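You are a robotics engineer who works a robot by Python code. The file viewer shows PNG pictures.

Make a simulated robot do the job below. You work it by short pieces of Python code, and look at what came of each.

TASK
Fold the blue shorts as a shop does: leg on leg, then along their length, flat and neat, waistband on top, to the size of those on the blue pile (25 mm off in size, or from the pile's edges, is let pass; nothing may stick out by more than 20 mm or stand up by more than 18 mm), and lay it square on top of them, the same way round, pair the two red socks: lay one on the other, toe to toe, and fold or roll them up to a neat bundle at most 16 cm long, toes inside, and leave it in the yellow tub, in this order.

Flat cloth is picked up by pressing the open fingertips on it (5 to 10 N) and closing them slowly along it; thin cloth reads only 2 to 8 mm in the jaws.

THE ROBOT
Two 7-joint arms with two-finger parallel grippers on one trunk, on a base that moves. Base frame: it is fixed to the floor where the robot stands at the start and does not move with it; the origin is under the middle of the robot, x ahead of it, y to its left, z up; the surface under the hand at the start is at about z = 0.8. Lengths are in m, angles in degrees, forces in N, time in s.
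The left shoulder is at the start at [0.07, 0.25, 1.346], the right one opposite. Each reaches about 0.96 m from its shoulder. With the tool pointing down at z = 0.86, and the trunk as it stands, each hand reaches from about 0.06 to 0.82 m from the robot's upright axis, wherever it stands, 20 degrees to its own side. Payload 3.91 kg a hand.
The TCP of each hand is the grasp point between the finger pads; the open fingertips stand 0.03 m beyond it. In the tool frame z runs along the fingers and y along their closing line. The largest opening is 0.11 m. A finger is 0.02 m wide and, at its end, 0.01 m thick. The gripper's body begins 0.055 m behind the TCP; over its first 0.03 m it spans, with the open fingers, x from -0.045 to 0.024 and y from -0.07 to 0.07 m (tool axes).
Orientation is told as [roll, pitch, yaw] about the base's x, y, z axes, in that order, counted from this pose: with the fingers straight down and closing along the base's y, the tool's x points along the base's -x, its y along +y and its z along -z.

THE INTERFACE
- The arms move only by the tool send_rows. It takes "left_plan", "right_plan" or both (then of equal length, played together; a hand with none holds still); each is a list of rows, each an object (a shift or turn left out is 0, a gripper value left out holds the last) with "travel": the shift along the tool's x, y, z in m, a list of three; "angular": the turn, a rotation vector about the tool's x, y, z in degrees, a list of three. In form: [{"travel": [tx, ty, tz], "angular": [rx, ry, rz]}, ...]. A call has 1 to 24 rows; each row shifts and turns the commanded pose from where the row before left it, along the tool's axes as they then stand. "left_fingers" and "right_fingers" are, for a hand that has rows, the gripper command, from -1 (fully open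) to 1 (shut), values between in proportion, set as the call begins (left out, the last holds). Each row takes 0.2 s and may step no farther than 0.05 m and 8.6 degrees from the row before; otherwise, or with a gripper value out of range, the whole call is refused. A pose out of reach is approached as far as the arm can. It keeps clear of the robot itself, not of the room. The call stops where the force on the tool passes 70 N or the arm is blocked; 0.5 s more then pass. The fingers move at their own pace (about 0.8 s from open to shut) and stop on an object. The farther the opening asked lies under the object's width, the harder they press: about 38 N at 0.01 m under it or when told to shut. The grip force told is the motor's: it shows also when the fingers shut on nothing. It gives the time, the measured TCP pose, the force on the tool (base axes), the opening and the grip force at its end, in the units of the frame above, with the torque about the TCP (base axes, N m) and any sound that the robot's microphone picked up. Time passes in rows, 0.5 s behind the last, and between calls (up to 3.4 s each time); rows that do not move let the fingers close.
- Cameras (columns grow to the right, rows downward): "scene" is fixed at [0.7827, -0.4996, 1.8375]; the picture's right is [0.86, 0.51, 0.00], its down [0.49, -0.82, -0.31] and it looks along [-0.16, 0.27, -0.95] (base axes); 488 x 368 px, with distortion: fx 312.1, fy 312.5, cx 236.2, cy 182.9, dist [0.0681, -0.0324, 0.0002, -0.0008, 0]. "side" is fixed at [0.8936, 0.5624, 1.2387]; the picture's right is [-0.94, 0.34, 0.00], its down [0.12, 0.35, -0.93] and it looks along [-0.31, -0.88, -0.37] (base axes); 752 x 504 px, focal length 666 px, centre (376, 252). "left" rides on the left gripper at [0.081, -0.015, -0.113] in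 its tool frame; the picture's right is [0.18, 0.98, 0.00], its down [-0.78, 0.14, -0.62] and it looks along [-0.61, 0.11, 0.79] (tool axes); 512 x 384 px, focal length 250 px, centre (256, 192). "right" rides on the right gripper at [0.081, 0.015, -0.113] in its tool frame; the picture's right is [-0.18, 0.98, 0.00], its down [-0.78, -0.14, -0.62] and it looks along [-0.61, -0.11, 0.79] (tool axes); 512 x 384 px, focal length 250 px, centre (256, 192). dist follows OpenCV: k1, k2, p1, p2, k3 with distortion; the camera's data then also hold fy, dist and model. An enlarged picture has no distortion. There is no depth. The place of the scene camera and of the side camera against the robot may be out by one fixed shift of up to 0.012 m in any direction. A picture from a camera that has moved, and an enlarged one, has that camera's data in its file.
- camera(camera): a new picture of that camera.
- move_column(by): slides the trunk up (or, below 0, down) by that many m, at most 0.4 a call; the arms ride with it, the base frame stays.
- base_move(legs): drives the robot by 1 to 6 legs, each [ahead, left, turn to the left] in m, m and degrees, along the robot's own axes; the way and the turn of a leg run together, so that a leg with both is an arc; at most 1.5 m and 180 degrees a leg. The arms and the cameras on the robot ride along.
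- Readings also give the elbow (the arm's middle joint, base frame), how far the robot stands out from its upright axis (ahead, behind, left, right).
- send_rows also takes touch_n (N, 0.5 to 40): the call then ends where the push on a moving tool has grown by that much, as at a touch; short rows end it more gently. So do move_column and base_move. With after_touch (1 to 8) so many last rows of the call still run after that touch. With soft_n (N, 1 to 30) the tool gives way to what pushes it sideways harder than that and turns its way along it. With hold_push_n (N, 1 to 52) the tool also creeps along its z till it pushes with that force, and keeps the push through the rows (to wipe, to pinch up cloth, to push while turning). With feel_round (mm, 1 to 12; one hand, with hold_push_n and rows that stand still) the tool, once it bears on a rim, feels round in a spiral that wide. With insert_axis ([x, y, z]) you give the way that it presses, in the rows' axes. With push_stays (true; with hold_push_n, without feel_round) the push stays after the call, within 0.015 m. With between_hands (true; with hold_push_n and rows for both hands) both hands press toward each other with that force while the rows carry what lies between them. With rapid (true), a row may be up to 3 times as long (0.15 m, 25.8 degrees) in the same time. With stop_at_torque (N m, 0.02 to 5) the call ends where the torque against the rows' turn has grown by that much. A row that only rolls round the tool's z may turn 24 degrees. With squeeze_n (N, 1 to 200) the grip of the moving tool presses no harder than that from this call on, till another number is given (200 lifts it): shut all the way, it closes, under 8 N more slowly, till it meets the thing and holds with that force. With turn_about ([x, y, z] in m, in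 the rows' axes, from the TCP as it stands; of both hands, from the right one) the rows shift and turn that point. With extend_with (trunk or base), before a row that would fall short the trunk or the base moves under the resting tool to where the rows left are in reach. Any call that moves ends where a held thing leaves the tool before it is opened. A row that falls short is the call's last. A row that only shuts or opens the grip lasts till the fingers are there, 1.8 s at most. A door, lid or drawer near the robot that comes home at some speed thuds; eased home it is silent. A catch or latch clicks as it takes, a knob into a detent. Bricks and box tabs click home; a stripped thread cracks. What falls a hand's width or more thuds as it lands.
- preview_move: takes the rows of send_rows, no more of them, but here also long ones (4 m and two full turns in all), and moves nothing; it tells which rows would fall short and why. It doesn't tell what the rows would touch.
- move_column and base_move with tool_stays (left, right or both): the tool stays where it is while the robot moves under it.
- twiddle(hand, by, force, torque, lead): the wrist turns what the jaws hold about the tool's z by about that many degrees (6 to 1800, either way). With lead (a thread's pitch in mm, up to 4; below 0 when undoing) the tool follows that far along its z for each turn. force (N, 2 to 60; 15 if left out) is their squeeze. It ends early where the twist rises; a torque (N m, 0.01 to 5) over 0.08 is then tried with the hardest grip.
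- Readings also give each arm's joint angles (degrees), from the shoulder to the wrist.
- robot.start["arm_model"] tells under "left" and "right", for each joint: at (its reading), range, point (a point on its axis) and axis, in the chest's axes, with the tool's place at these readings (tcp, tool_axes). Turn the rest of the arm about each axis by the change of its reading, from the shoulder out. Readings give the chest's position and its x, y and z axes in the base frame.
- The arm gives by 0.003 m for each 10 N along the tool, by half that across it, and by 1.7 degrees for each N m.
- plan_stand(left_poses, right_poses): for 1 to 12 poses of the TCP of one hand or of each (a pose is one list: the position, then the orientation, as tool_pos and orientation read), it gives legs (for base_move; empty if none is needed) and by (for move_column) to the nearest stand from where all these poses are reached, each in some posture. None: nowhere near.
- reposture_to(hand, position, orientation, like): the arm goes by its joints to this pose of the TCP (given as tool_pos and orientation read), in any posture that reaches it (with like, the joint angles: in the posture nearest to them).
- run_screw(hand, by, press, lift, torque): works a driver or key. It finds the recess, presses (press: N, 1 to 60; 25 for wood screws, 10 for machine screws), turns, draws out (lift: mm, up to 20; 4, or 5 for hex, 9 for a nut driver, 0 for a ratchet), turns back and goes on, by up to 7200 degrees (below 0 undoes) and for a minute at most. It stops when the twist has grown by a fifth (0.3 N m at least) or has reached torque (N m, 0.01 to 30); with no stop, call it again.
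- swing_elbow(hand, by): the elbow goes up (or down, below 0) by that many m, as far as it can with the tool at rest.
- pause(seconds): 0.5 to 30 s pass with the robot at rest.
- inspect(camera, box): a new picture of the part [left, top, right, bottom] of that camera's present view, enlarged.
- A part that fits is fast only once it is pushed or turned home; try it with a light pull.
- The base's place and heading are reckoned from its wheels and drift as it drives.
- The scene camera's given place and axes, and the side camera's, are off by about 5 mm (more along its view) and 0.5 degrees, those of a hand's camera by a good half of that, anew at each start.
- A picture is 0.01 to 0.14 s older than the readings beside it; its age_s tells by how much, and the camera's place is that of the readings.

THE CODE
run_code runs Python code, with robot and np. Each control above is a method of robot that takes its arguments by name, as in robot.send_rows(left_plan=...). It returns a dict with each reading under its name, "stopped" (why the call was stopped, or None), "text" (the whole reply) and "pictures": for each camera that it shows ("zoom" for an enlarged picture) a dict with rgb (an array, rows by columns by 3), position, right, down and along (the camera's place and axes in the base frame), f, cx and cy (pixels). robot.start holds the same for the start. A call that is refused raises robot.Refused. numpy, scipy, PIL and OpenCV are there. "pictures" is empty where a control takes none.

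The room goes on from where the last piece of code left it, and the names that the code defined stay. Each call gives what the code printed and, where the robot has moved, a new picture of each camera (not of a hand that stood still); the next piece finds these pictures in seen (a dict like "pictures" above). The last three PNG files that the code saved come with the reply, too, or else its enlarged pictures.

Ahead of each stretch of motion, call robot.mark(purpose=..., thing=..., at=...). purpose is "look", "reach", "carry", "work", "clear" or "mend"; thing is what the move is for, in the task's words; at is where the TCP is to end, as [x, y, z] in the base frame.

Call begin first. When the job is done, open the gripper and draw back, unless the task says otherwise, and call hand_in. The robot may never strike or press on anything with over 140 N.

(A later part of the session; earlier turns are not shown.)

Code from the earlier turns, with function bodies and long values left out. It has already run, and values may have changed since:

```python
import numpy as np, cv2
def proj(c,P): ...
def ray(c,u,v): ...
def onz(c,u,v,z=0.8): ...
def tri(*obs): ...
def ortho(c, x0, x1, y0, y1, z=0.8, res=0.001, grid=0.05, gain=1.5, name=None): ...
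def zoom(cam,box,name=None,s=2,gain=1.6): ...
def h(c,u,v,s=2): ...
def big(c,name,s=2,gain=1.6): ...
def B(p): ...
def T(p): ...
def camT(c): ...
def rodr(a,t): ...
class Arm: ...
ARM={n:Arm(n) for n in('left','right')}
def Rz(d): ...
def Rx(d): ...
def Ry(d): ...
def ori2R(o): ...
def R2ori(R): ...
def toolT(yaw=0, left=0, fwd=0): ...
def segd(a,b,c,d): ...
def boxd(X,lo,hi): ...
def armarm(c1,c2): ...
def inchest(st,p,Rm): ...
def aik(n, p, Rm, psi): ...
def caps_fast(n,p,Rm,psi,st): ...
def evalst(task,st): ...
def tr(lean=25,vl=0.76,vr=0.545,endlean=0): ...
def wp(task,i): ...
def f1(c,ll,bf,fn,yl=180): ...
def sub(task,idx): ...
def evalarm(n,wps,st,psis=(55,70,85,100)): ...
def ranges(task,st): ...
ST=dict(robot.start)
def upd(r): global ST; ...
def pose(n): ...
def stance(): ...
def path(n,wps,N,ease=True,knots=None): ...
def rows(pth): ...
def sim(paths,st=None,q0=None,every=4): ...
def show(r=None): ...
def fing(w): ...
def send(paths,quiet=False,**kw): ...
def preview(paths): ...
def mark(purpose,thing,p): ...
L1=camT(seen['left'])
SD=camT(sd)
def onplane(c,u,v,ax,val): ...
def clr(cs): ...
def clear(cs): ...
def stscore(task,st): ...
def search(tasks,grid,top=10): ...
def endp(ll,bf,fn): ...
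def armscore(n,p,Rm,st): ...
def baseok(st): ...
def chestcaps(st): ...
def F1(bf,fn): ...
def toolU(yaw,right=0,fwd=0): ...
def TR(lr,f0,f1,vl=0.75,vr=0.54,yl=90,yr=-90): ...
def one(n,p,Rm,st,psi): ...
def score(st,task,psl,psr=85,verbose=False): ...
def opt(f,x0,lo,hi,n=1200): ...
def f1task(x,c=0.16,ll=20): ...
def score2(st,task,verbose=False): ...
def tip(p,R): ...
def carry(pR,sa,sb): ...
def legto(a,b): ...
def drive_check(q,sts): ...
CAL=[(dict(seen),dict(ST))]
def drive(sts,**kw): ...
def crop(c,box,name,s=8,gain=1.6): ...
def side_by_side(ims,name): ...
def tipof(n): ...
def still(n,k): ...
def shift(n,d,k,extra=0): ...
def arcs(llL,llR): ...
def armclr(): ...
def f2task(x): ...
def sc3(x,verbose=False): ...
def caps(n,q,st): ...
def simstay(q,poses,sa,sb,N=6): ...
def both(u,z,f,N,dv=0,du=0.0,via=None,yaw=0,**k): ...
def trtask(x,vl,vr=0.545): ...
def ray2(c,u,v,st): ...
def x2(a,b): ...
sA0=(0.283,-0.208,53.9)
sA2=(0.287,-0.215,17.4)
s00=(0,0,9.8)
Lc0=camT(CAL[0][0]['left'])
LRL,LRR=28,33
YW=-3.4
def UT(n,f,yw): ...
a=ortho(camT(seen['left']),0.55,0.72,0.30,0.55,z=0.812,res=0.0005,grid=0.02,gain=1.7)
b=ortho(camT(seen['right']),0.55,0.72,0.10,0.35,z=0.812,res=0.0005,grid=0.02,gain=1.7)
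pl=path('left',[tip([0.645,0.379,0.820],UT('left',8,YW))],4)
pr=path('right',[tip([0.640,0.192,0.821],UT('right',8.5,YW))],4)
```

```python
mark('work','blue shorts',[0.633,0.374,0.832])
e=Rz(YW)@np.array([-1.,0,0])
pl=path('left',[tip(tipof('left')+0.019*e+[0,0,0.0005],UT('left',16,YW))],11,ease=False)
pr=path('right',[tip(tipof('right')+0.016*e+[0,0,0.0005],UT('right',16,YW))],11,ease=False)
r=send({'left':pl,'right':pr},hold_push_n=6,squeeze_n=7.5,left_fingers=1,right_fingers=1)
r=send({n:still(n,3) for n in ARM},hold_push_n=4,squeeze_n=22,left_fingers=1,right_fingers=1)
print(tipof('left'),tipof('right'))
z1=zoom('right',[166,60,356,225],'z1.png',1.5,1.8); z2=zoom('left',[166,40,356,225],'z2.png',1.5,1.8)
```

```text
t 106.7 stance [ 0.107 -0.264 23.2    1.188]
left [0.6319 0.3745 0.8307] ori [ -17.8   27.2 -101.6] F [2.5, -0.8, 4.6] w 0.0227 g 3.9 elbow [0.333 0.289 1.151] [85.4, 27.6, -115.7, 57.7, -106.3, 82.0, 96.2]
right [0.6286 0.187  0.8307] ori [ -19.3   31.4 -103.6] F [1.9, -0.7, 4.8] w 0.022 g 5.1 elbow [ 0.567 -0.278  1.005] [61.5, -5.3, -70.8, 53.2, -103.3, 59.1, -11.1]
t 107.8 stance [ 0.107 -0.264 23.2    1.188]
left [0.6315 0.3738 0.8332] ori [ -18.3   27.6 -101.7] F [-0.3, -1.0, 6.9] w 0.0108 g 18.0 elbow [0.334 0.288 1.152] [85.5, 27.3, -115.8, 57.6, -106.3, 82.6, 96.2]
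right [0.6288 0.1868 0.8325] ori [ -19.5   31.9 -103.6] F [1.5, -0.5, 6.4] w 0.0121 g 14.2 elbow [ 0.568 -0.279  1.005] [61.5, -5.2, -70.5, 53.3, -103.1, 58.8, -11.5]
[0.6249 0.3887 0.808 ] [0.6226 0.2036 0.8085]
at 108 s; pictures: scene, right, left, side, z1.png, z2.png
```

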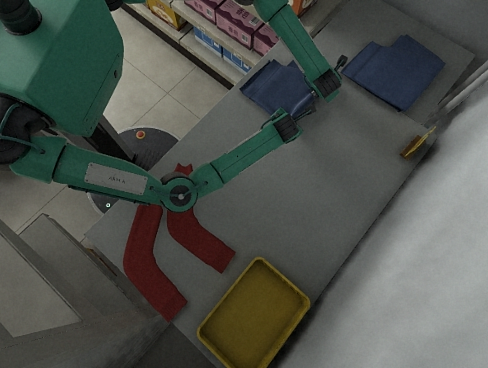

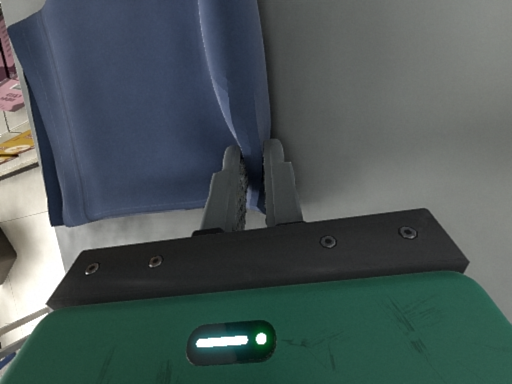

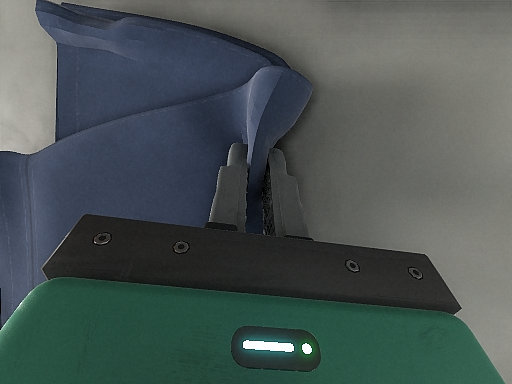

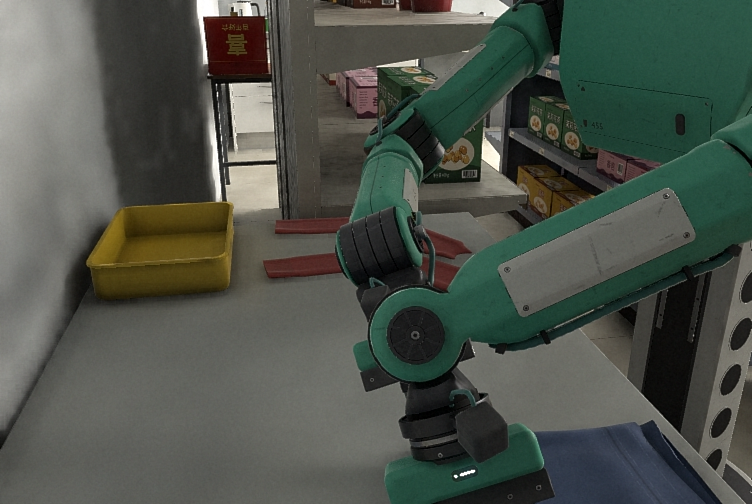

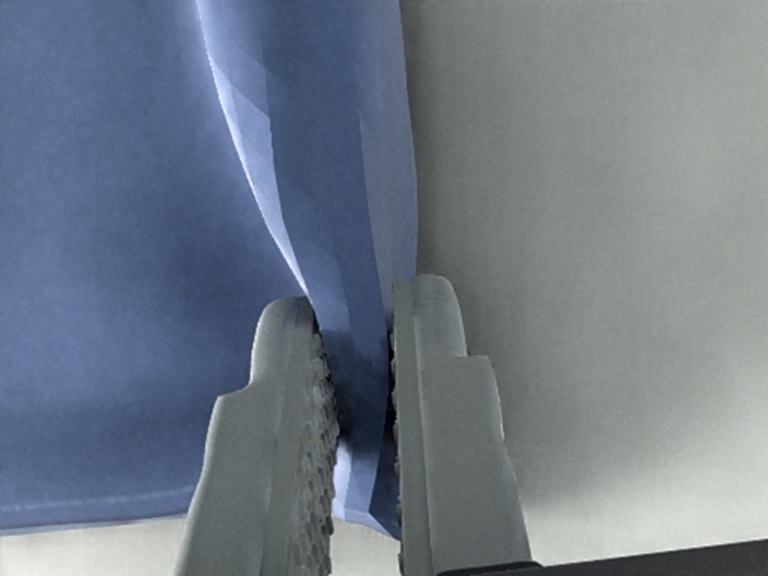

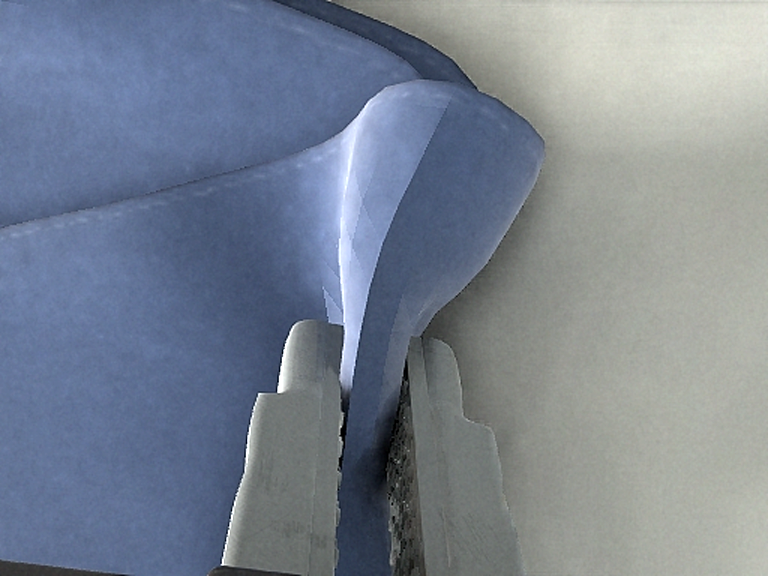

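```python
show()
TL0,TR0=tipof('left'),tipof('right'); MID0=(TL0+TR0)/2; HALF=Rz(-YW)@(TL0-TR0)/2; print(MID0,HALF)
def pair(wps,N,**k):
    # wps: (u,v,z,pitch,yaw) of the point between the two hands' fingertips
    return {n:path(n,[tip(np.array([u,v,z])+sg*Rz(yw)@HALF,UT(n,f,yw)) for u,v,z,f,yw in wps],N,**k) for n,sg in(('left',1),('right',-1))}
p=pair([(MID0[0]-0.004,MID0[1],0.825,17,YW),(MID0[0]-0.04,MID0[1]+0.002,0.875,20,YW)],7)
mark('carry','blue shorts',[0.905,0.72,0.865])
r=send(p)
z1=zoom('right',[146,0,376,225],'z1.png',2,1.8); z2=zoom('left',[146,20,376,225],'z2.png',2,1.8); z3=zoom('side',[400,380,640,504],'z3.png',1.4,1.8)
```

```text
t 107.8 stance [ 0.107 -0.264 23.2    1.188]
left [0.6315 0.3738 0.8332] ori [ -18.3   27.6 -101.7] F [-0.3, -1.0, 6.9] w 0.0108 g 18.0 elbow [0.334 0.288 1.152] [85.5, 27.3, -115.8, 57.6, -106.3, 82.6, 96.2]
right [0.6288 0.1868 0.8325] ori [ -19.5   31.9 -103.6] F [1.5, -0.5, 6.4] w 0.0121 g 14.2 elbow [ 0.568 -0.279  1.005] [61.5, -5.2, -70.5, 53.3, -103.1, 58.8, -11.5]
[0.6238 0.2962 0.8082] [-0.0043  0.0924 -0.0003]
t 109.8 stance [ 0.108 -0.263 23.2    1.188]
left [0.5928 0.377  0.8961] ori [ -22.3   25.7 -103.7] F [0.4, -1.0, -0.4] w 0.0088 g 20.3 elbow [0.297 0.318 1.194] [92.3, 34.3, -115.6, 69.5, -104.8, 90.5, 95.9]
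right [0.5904 0.1895 0.8952] ori [ -23.3   30.3 -105.9] F [0.8, 0.6, -0.2] w 0.0088 g 22.2 elbow [ 0.581 -0.285  1.022] [64.3, -3.6, -70.2, 63.6, -102.7, 63.6, -0.1]
at 110 s; pictures: scene, right, left, side, z1.png, z2.png, z3.png
```

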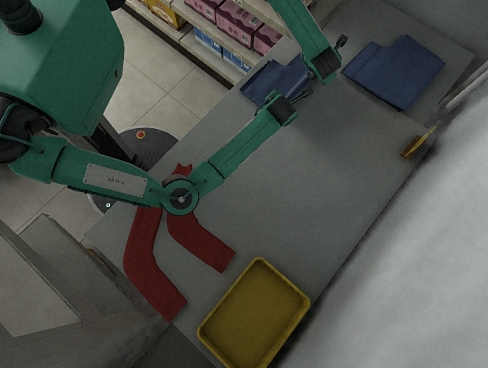

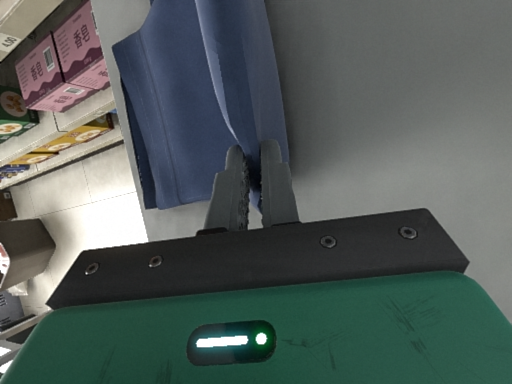

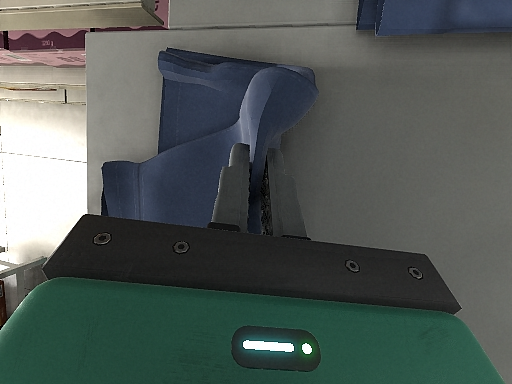

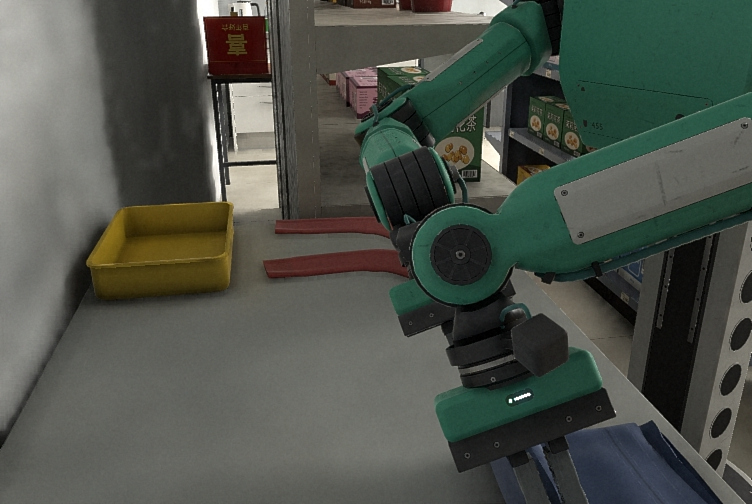

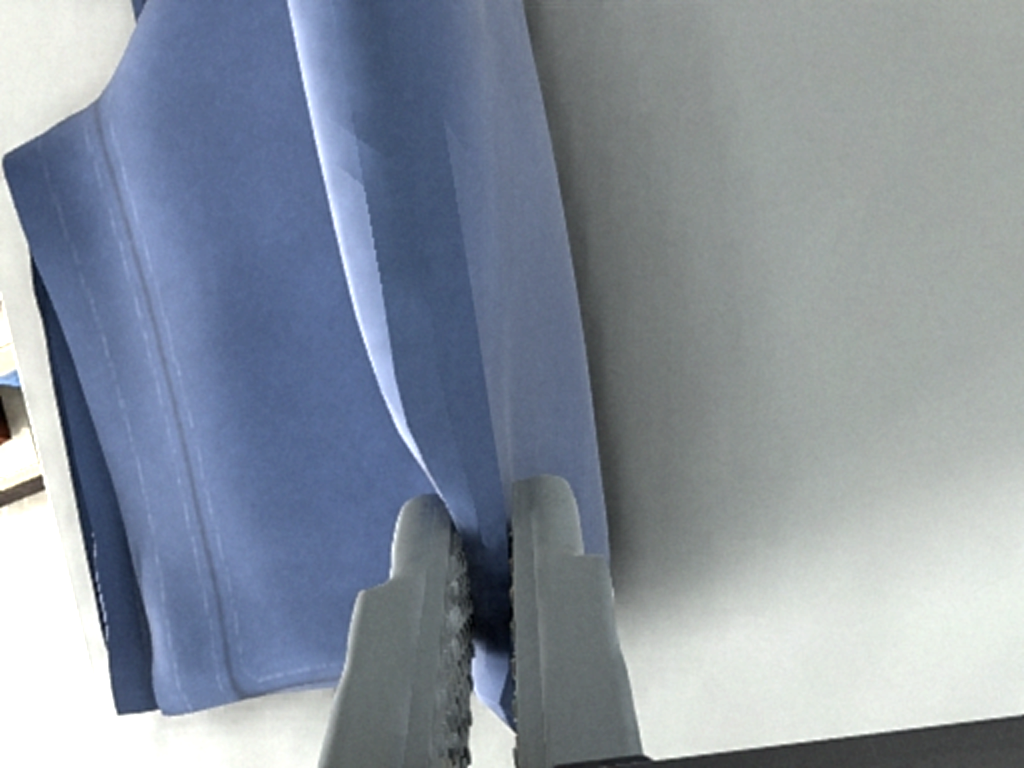

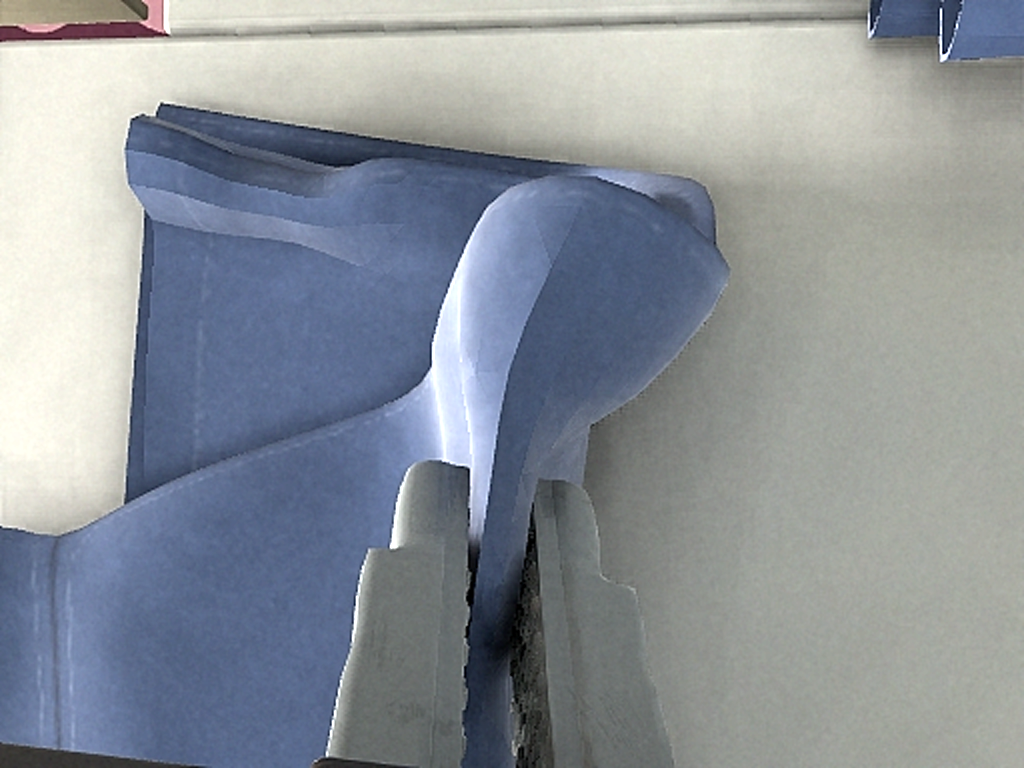

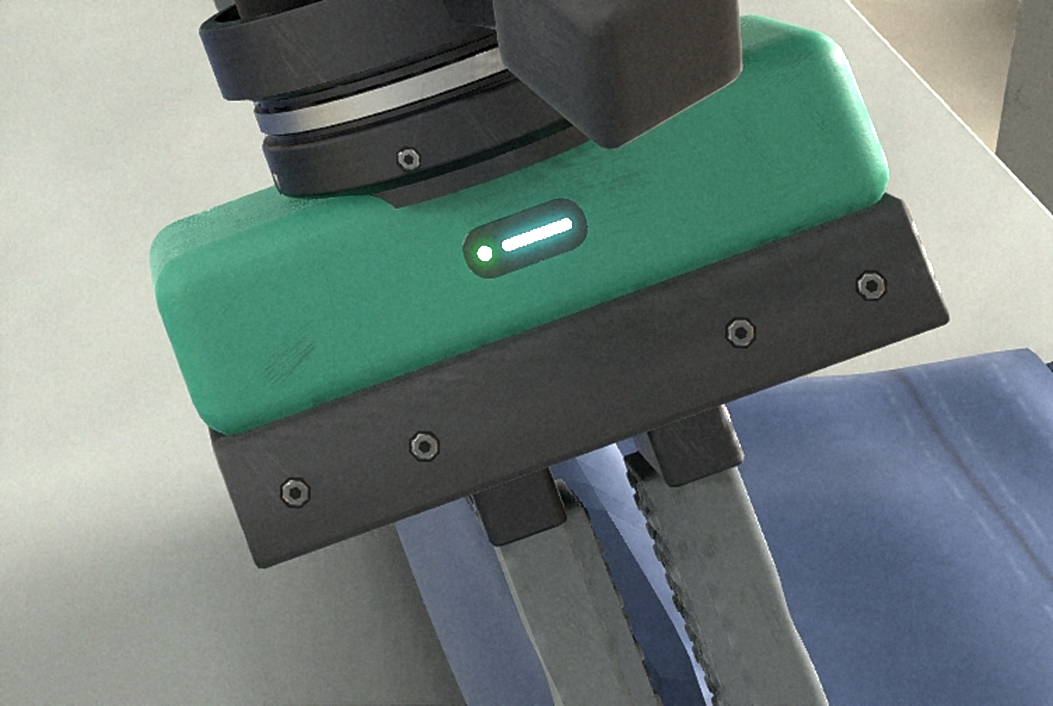

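```python
def pairposes(u,v,z,f,yw): return {n:tip(np.array([u,v,z])+sg*Rz(yw)@HALF,UT(n,f,yw)) for n,sg in(('left',1),('right',-1))}
def simseq(q,st,wps,start,N=4):
    q=dict(q); a=np.array(start,float)
    for w in wps:
        w=np.array(w,float)
        for s in np.linspace(0,1,N+1)[1:]:
            P=pairposes(*(a*(1-s)+w*s)); es={}
            for n in ARM: q[n],es[n]=ARM[n].ik(*inchest(st,*P[n]),q[n])
        a=w; o=str(np.round(w,3)); cs={}
        for n in ARM:
            cs[n]=caps(n,q[n],st); c=clr(cs[n]); c6=clr(cs[n][:6])
            o+=' | %s e%.3f el%s %.3f %s (%.3f) q%s'%(n[0],es[n],np.round(cs[n][0][1],2),c[0],c[1],c6[0],np.round(np.degrees(q[n])).astype(int))
        print(o,'aa %.3f'%armarm(cs['left'],cs['right']))
    return q
qn={n:np.radians(ST[n+'_joint angles']) for n in ARM}; s=stance()
cur=(0.584,0.298,0.875,20,YW)
for zc_,BB in ((1.31,(0.330,0.065)),(1.33,(0.330,0.08))):
    dz=zc_-s[3]; du,dv=BB[0]-s[0],BB[1]-s[1]
    c1=(0.70-du,0.6335-dv,1.10-dz,25,-1.3)
    q=simseq(qn,s,[c1],cur)
    Bst=(BB[0],BB[1],s[2],zc_)
    q=simseq(q,Bst,[(0.70,0.6335,1.10,25,-1.3),(0.655,0.6335,1.06,28,-1.3),(0.73,0.6335,0.985,15,-1.3),(0.81,0.6335,0.905,2,-1.3),(0.885,0.6335,0.84,-10,-1.3),(0.925,0.6335,0.835,-8,-1.3)],(0.70,0.6335,1.10,25,-1.3))
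    print()
```

```text
[ 0.478  0.306  0.978 25.    -1.3  ] | l e0.000 el[0.2  0.37 1.25] 0.108 B1 (0.115) q[ 104   49 -117   90 -102  104   98] | r e0.000 el[ 0.58 -0.27  1.05] 0.060 Rshelf (0.060) q[  68   -6  -68   77 -101   69   16] aa 0.022
[ 0.7    0.634  1.1   25.    -1.3  ] | l e0.000 el[0.43 0.69 1.37] -0.007 B2 (0.008) q[ 104   49 -117   90 -102  104   98] | r e0.000 el[0.81 0.06 1.17] 0.189 wall (0.204) q[  68   -6  -68   77 -101   69   16] aa 0.022
[ 0.655  0.634  1.06  28.    -1.3  ] | l e0.000 el[0.4  0.7  1.36] 0.009 B2 (0.024) q[ 102   53 -119   96 -104  103  100] | r e0.000 el[0.79 0.06 1.14] 0.172 B1 (0.172) q[  63   -6  -71   80 -104   66   19] aa 0.022
[ 0.73   0.634  0.985 15.    -1.3  ] | l e0.000 el[0.44 0.69 1.32] 0.043 B2 (0.058) q[  94   47 -117   87 -109   88  106] | r e0.000 el[0.79 0.05 1.14] 0.200 wall (0.208) q[  63   -5  -76   72 -111   61    9] aa 0.022
[ 0.81   0.634  0.905  2.    -1.3  ] | l e0.000 el[0.49 0.67 1.27] 0.044 flat (0.044) q[  85   40 -115   74 -115   71  112] | r e0.000 el[0.79 0.05 1.13] 0.138 sign (0.138) q[  61   -5  -81   61 -118   53   -1] aa 0.023
[  0.885   0.634   0.84  -10.     -1.3  ] | l e0.000 el[0.53 0.63 1.22] 0.023 B1 (0.026) q[  77   31 -113   59 -119   56  116] | r e0.000 el[0.77 0.07 1.12] 0.060 sign (0.060) q[  60   -9  -84   45 -123   42  -10] aa 0.024
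[ 0.925  0.634  0.835 -8.    -1.3  ] | l e0.000 el[0.57 0.59 1.2 ] 0.024 B1 (0.024) q[  74   23 -111   43 -114   56  106] | r e0.000 el[0.75 0.1  1.13] 0.024 sign (0.024) q[  61  -13  -80   31 -113   41  -26] aa 0.024

[ 0.478  0.291  0.958 25.    -1.3  ] | l e0.000 el[0.21 0.36 1.24] 0.106 B1 (0.121) q[ 103   48 -117   92 -102  103  101] | r e0.000 el[ 0.59 -0.28  1.04] 0.060 Rshelf (0.060) q[  66   -3  -69   80 -102   68   16] aa 0.022
[ 0.7    0.634  1.1   25.    -1.3  ] | l e0.000 el[0.43 0.71 1.38] -0.019 B2 (-0.004) q[ 103   48 -117   92 -102  103  101] | r e0.000 el[0.81 0.06 1.18] 0.186 wall (0.201) q[  66   -3  -69   80 -102   68   16] aa 0.022
[ 0.655  0.634  1.06  28.    -1.3  ] | l e0.000 el[0.41 0.72 1.37] -0.003 B2 (0.012) q[ 100   51 -120   97 -105  102  103] | r e0.000 el[0.79 0.06 1.15] 0.172 B1 (0.172) q[  61   -4  -72   82 -105   65   19] aa 0.022
[ 0.73   0.634  0.985 15.    -1.3  ] | l e0.000 el[0.45 0.7  1.33] 0.033 B2 (0.048) q[  92   46 -118   88 -110   87  109] | r e0.000 el[0.8  0.05 1.14] 0.199 wall (0.208) q[  61   -3  -77   75 -112   60    9] aa 0.022
[ 0.81   0.634  0.905  2.    -1.3  ] | l e0.000 el[0.5  0.68 1.28] 0.056 B1 (0.057) q[  83   38 -116   74 -116   71  114] | r e0.000 el[0.79 0.05 1.13] 0.138 sign (0.138) q[  60   -3  -81   63 -119   52   -1] aa 0.023
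[  0.885   0.634   0.84  -10.     -1.3  ] | l e0.000 el[0.53 0.64 1.23] 0.032 B1 (0.037) q[  75   30 -113   58 -121   56  118] | r e0.000 el[0.77 0.08 1.13] 0.060 sign (0.060) q[  58   -7  -85   46 -124   41  -10] aa 0.024
[ 0.925  0.634  0.835 -8.    -1.3  ] | l e0.000 el[0.57 0.6  1.21] 0.035 B1 (0.035) q[  73   21 -111   42 -115   56  108] | r e0.000 el[0.76 0.1  1.14] 0.024 sign (0.024) q[  59  -11  -80   33 -113   40  -26] aa 0.024
at 110 s; pictures: none, as the robot has not moved
```

```python
BB=(0.330,0.07); du,dv=BB[0]-s[0],BB[1]-s[1]
p=pair([(0.70-du,0.6335-dv,0.98,25,-1.3)],10)
r=send(p,quiet=True)
r=upd(robot.move_column(by=0.10)); show(r); armclr(); print(tipof('left'),tipof('right'))
z3=zoom('side',[430,180,752,504],'z3.png',1.4,1.8); z4=zoom('scene',[190,20,350,160],'z4.png',2,1.8)
```

```text
t 114.1 stance [ 0.108 -0.262 23.2    1.288]
left [0.4863 0.3796 1.103 ] ori [ -27.7   25.  -103.7] F [0.6, -0.8, -1.3] w 0.0086 g 20.1 elbow [0.2   0.362 1.354] [105.5, 48.8, -117.0, 91.6, -101.9, 104.4, 98.6]
right [0.4899 0.1924 1.1019] ori [ -29.    29.5 -106.7] F [0.4, 0.4, -1.1] w 0.0088 g 22.6 elbow [ 0.586 -0.271  1.148] [68.2, -5.2, -68.0, 78.6, -101.8, 69.8, 17.0]
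left (np.float64(0.10459998012903172), 'B2')
right (np.float64(0.060846551500963075), 'Rshelf')
[0.4754 0.3938 1.0789] [0.4797 0.2089 1.0791]
at 115 s; pictures: scene, right, left, side, z3.png, z4.png
```

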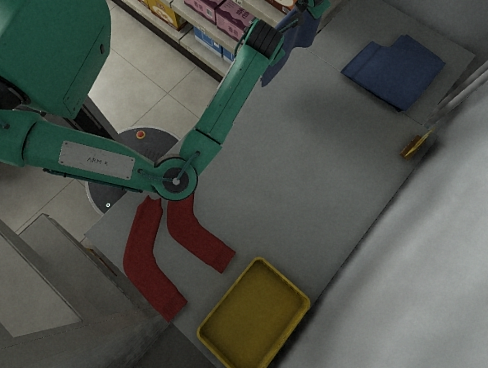

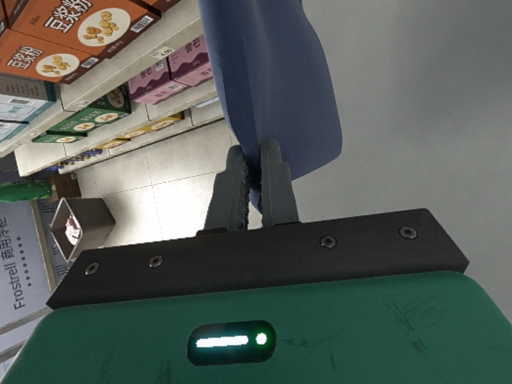

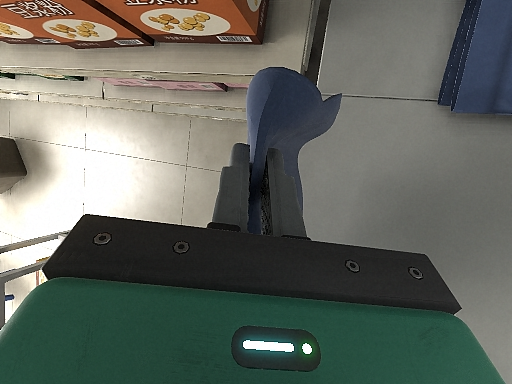

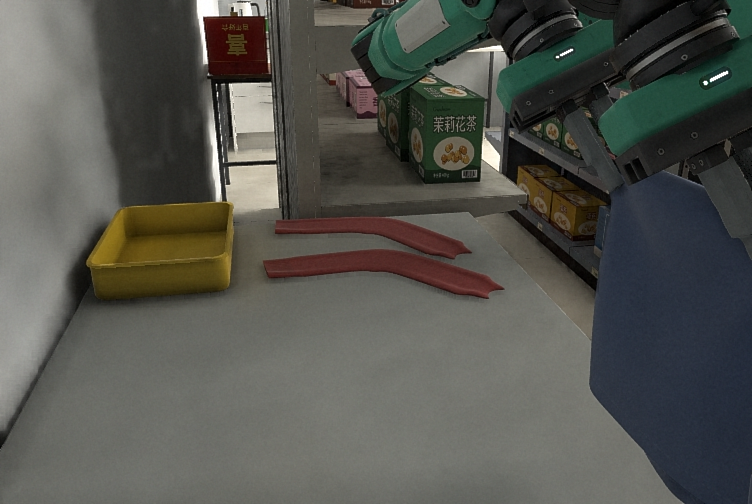

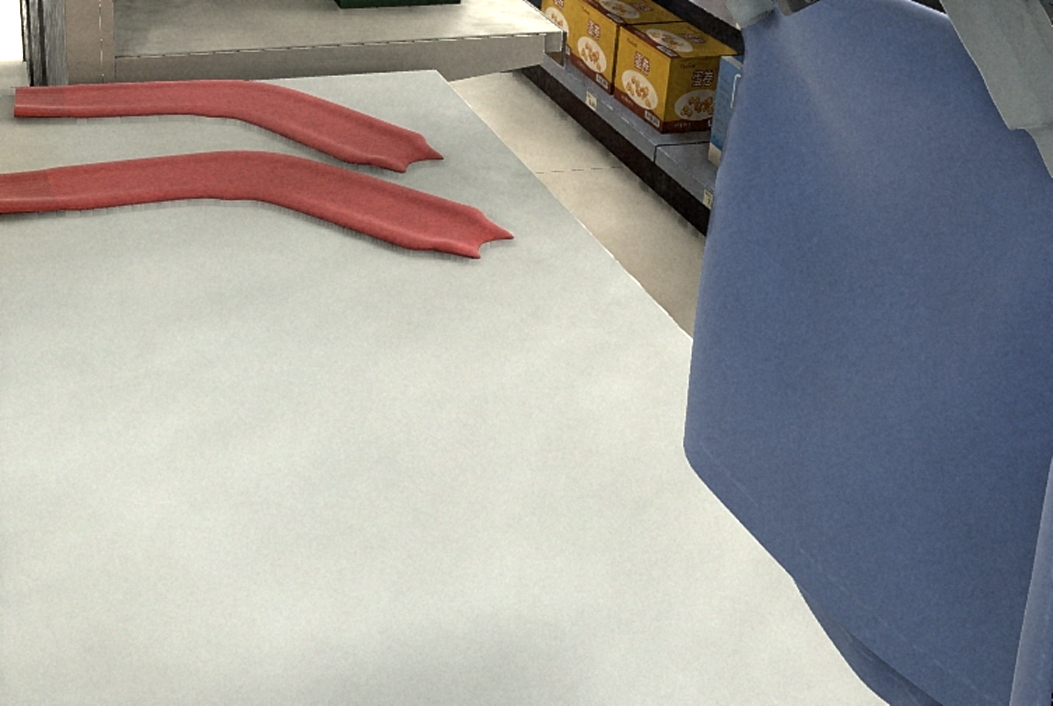

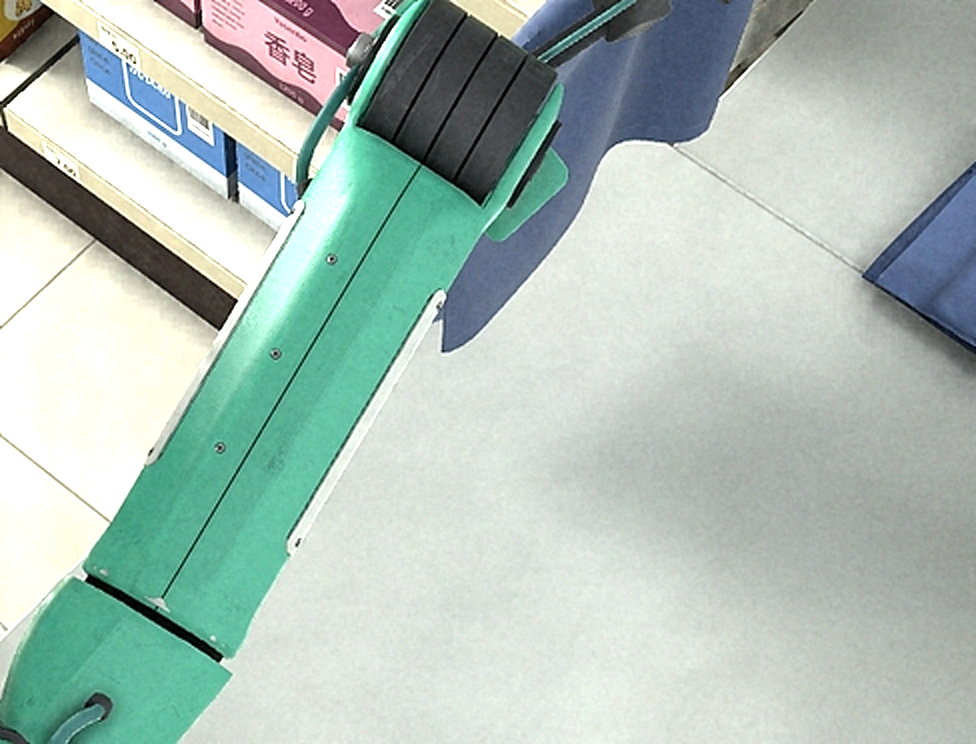

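```python
Z3,Z4=camT(z3),camT(z4); Lh,Rh=camT(seen['left']),camT(seen['right'])
print('hem inner',tri(h(Z3,688,462,1.4),h(Z4,445,351)),tri(h(Z4,445,351),(Rh,340,155)))
print('hem outer',tri(h(Z4,712,128),(Lh,342,94)))
z1=zoom('left',[220,50,380,240],'z1.png',1.6,1.8); z2=zoom('scene',[240,0,340,100],'z2.png',2,1.8); z5=zoom('right',[180,0,360,230],'z5.png',1.6,1.8)
```

```text
hem inner (array([0.4929, 0.2104, 0.8838]), [0.005508248685504449, 0.00550824868550449]) (array([0.4937, 0.2032, 0.9001]), [0.00032683108613505956, 0.00032683108613488663])
hem outer (array([0.5074, 0.4877, 0.868 ]), [0.0006046359334259799, 0.0006046359334258148])
at 117 s; pictures: z1.png, z2.png, z5.png
```

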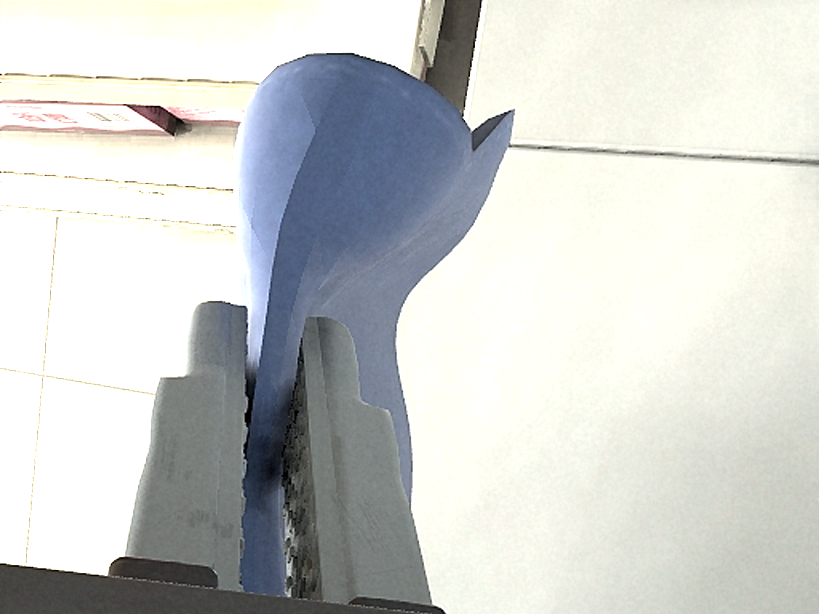

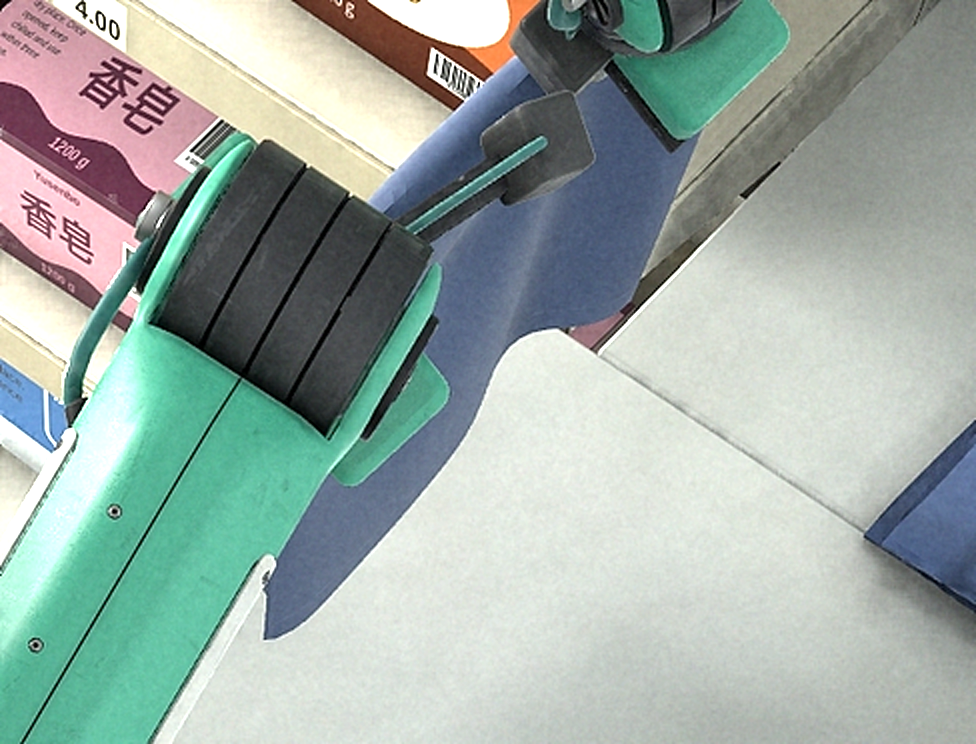

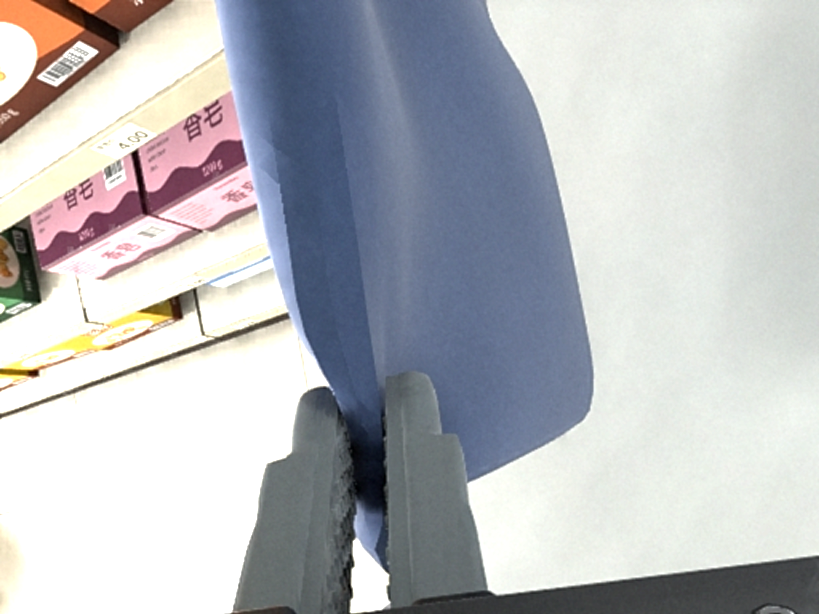

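```python
hd=stance()[2]
qn={n:np.radians(ST[n+'_joint angles']) for n in ARM}; s=stance()
drive_check(qn,[s,(0.30,-0.12,hd,s[3]),(0.328,0.07,hd,s[3])])
mark('carry','blue shorts',[0.708,0.71,1.10])
r=drive([(0.30,-0.12,hd),(0.326,0.068,hd)]); armclr(); print(tipof('left'),tipof('right'))
```

```text
[ 0.11 -0.26 23.2   1.29] False [('left', array([0.2 , 0.37, 1.35]), np.float64(0.105), 'B2'), ('right', array([ 0.59, -0.27,  1.15]), np.float64(0.061), 'Rshelf')]
[ 0.16 -0.23 23.2   1.29] True [('left', array([0.25, 0.4 , 1.35]), np.float64(0.074), 'B2'), ('right', array([ 0.63, -0.23,  1.15]), np.float64(0.096), 'Rshelf')]
[ 0.2  -0.19 23.2   1.29] True [('left', array([0.3 , 0.44, 1.35]), np.float64(0.047), 'B2'), ('right', array([ 0.68, -0.2 ,  1.15]), np.float64(0.132), 'Rshelf')]
[ 0.25 -0.16 23.2   1.29] True [('left', array([0.35, 0.47, 1.35]), np.float64(0.025), 'B2'), ('right', array([ 0.73, -0.16,  1.15]), np.float64(0.167), 'Rshelf')]
[ 0.3  -0.12 23.2   1.29] True [('left', array([0.39, 0.51, 1.35]), np.float64(0.012), 'B2'), ('right', array([ 0.78, -0.13,  1.15]), np.float64(0.203), 'Rshelf')]
[ 0.3  -0.12 23.2   1.29] True [('left', array([0.39, 0.51, 1.35]), np.float64(0.012), 'B2'), ('right', array([ 0.78, -0.13,  1.15]), np.float64(0.203), 'Rshelf')]
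[ 0.31 -0.07 23.2   1.29] True [('left', array([0.4 , 0.56, 1.35]), np.float64(0.011), 'B2'), ('right', array([ 0.78, -0.08,  1.15]), np.float64(0.21), 'wall')]
[ 0.31 -0.02 23.2   1.29] True [('left', array([0.41, 0.6 , 1.35]), np.float64(0.011), 'B2'), ('right', array([ 0.79, -0.03,  1.15]), np.float64(0.203), 'wall')]
[ 0.32  0.02 23.2   1.29] True [('left', array([0.42, 0.65, 1.35]), np.float64(0.011), 'B2'), ('right', array([0.8 , 0.02, 1.15]), np.float64(0.196), 'wall')]
[ 0.33  0.07 23.2   1.29] True [('left', array([0.42, 0.7 , 1.35]), np.float64(0.011), 'B2'), ('right', array([0.81, 0.06, 1.15]), np.float64(0.189), 'wall')]
legs [[0.238, 0.056, 0.0], [0.098, 0.163, 0.0]]
t 120.6 stance [ 0.326  0.071 23.7    1.288]
left [0.702  0.7138 1.1041] ori [ -27.7   25.1 -103.5] F [-0.6, -0.3, -1.2] w 0.0086 g 19.8 elbow [0.417 0.696 1.354] [105.5, 48.8, -116.9, 91.7, -101.8, 104.5, 98.6]
right [0.7062 0.5271 1.1027] ori [ -28.9   29.5 -106.4] F [0.2, 0.0, -0.9] w 0.0088 g 22.2 elbow [0.804 0.064 1.148] [68.2, -5.1, -68.0, 78.7, -101.8, 69.9, 17.0]
left (np.float64(0.010856226377740266), 'B2')
right (np.float64(0.1910264018687115), 'wall')
[0.6911 0.728  1.08  ] [0.6959 0.5436 1.0798]
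at 121 s; pictures: scene, right, left, side
```

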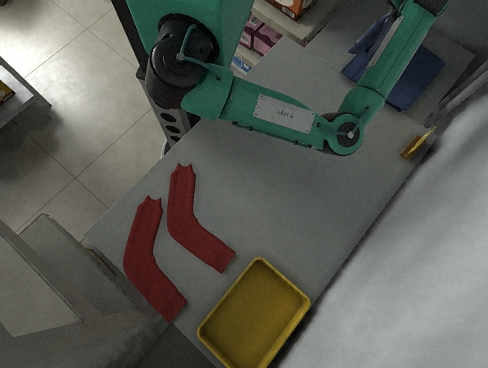

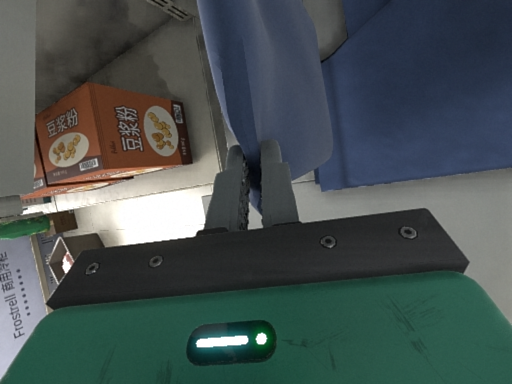

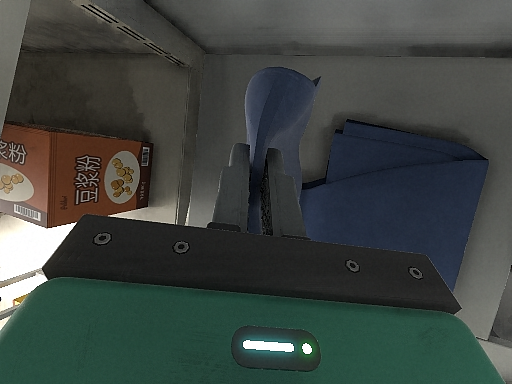

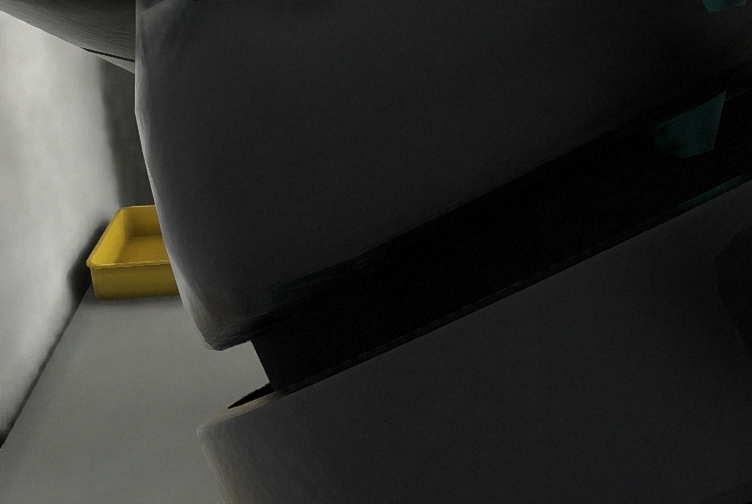

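```python
Li,Ri=camT(seen['left']),camT(seen['right'])
a=ortho(Li,0.58,1.02,0.44,0.90,z=0.814,res=0.0008,grid=0.02,gain=2.2); b=ortho(Ri,0.58,1.02,0.44,0.90,z=0.814,res=0.0008,grid=0.02,gain=2.0)
side_by_side([a,b],'a.png')
print('L far left',onz(Li,489,160,0.814),'hem top',onz(Li,336,130,0.81),'hem low',onz(Li,347,120,0.803))
print('R waist right',onz(Ri,321,191,0.815),'low',onz(Ri,315,183,0.802),'waist left',onz(Ri,322,62,0.815))
z1=zoom('scene',[320,0,460,120],'z1.png',2,1.8)
```

```text
L far left [0.9208 0.7631 0.814 ] hem top [0.7198 0.7813 0.81  ] hem low [0.7331 0.7992 0.803 ]
R waist right [0.6545 0.4866 0.815 ] low [0.6423 0.5001 0.802 ] waist left [0.6861 0.6839 0.815 ]
at 124 s; pictures: a.png, z1.png
```

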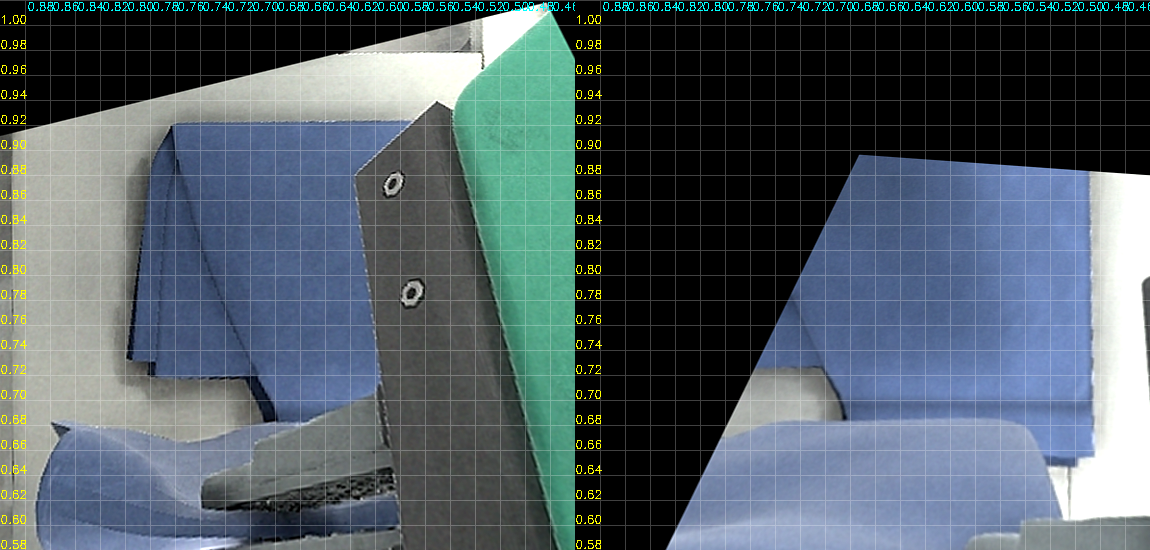

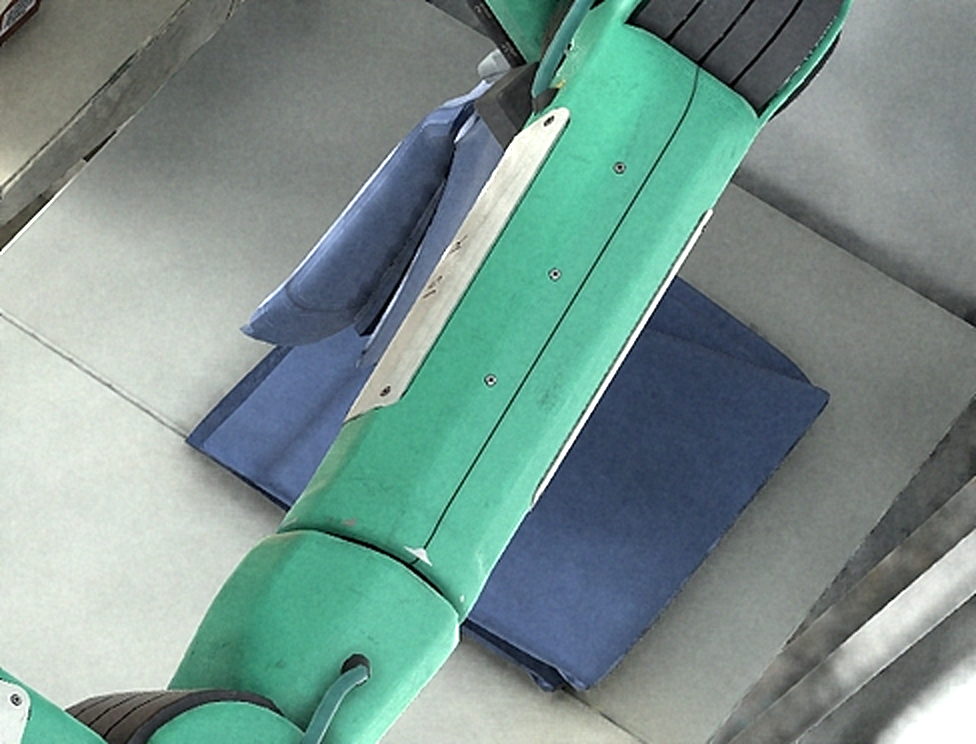

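```python
show()
VM=0.619
W1=[(0.64,VM+0.006,1.068,25,-0.5),(0.615,VM,1.04,25,0),(0.638,VM,1.008,24,0),(0.70,VM,0.995,19,0),(0.785,VM,0.918,6,0)]
qn={n:np.radians(ST[n+'_joint angles']) for n in ARM}
m=(tipof('left')+tipof('right'))/2
q=simseq(qn,stance(),W1+[(0.835,VM,0.872,-3,0),(0.869,VM,0.845,-8,0),(0.91,VM,0.84,-6,0)],(*m,25,-1.3))
```

```text
t 120.6 stance [ 0.326  0.071 23.7    1.288]
left [0.702  0.7138 1.1041] ori [ -27.7   25.1 -103.5] F [-0.6, -0.3, -1.2] w 0.0086 g 19.8 elbow [0.417 0.696 1.354] [105.5, 48.8, -116.9, 91.7, -101.8, 104.5, 98.6]
right [0.7062 0.5271 1.1027] ori [ -28.9   29.5 -106.4] F [0.2, 0.0, -0.9] w 0.0088 g 22.2 elbow [0.804 0.064 1.148] [68.2, -5.1, -68.0, 78.7, -101.8, 69.9, 17.0]
[ 0.64   0.625  1.068 25.    -0.5  ] | l e0.000 el[0.38 0.71 1.35] 0.018 B2 (0.033) q[ 106   55 -118  101 -103  105  103] | r e0.000 el[0.8  0.06 1.13] 0.156 B1 (0.156) q[  66   -5  -71   86 -105   69   23] aa 0.022
[ 0.615  0.619  1.04  25.     0.   ] | l e0.000 el[0.36 0.72 1.34] 0.029 goods (0.029) q[ 104   57 -120  105 -105  103  106] | r e0.000 el[0.79 0.06 1.11] 0.135 B1 (0.135) q[  63   -5  -73   88 -108   67   25] aa 0.022
[ 0.638  0.619  1.008 24.     0.   ] | l e0.000 el[0.39 0.71 1.32] 0.041 B2 (0.044) q[ 100   54 -120  101 -106   99  107] | r e0.000 el[0.79 0.05 1.1 ] 0.155 B1 (0.155) q[  61   -3  -74   85 -108   65   20] aa 0.022
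[ 0.7    0.619  0.995 19.     0.   ] | l e0.000 el[0.43 0.7  1.32] 0.048 B2 (0.061) q[  98   48 -118   93 -106   94  108] | r e0.000 el[0.8  0.04 1.11] 0.193 wall (0.207) q[  63   -2  -74   80 -108   64   13] aa 0.022
[0.785 0.619 0.918 6.    0.   ] | l e0.000 el[0.48 0.68 1.27] 0.034 flat (0.034) q[  89   40 -116   81 -112   79  113] | r e0.000 el[0.8  0.04 1.11] 0.156 sign (0.156) q[  62   -1  -79   70 -115   58    2] aa 0.023
[ 0.835  0.619  0.872 -3.     0.   ] | l e0.000 el[0.5  0.66 1.24] 0.018 flat (0.018) q[  83   36 -115   73 -117   68  117] | r e0.000 el[0.8  0.04 1.1 ] 0.104 sign (0.104) q[  61   -2  -82   63 -121   51   -3] aa 0.023
[ 0.869  0.619  0.845 -8.     0.   ] | l e0.000 el[0.52 0.65 1.22] 0.013 flat (0.013) q[  80   32 -114   66 -119   62  119] | r e0.000 el[0.79 0.05 1.1 ] 0.069 sign (0.069) q[  61   -3  -83   56 -123   47   -7] aa 0.024
[ 0.91   0.619  0.84  -6.     0.   ] | l e0.000 el[0.56 0.61 1.2 ] 0.015 B1 (0.015) q[  78   24 -112   52 -114   62  111] | r e0.000 el[0.78 0.06 1.1 ] 0.031 sign (0.031) q[  61   -5  -80   46 -114   46  -19] aa 0.023
at 124 s; pictures: none, as the robot has not moved
```

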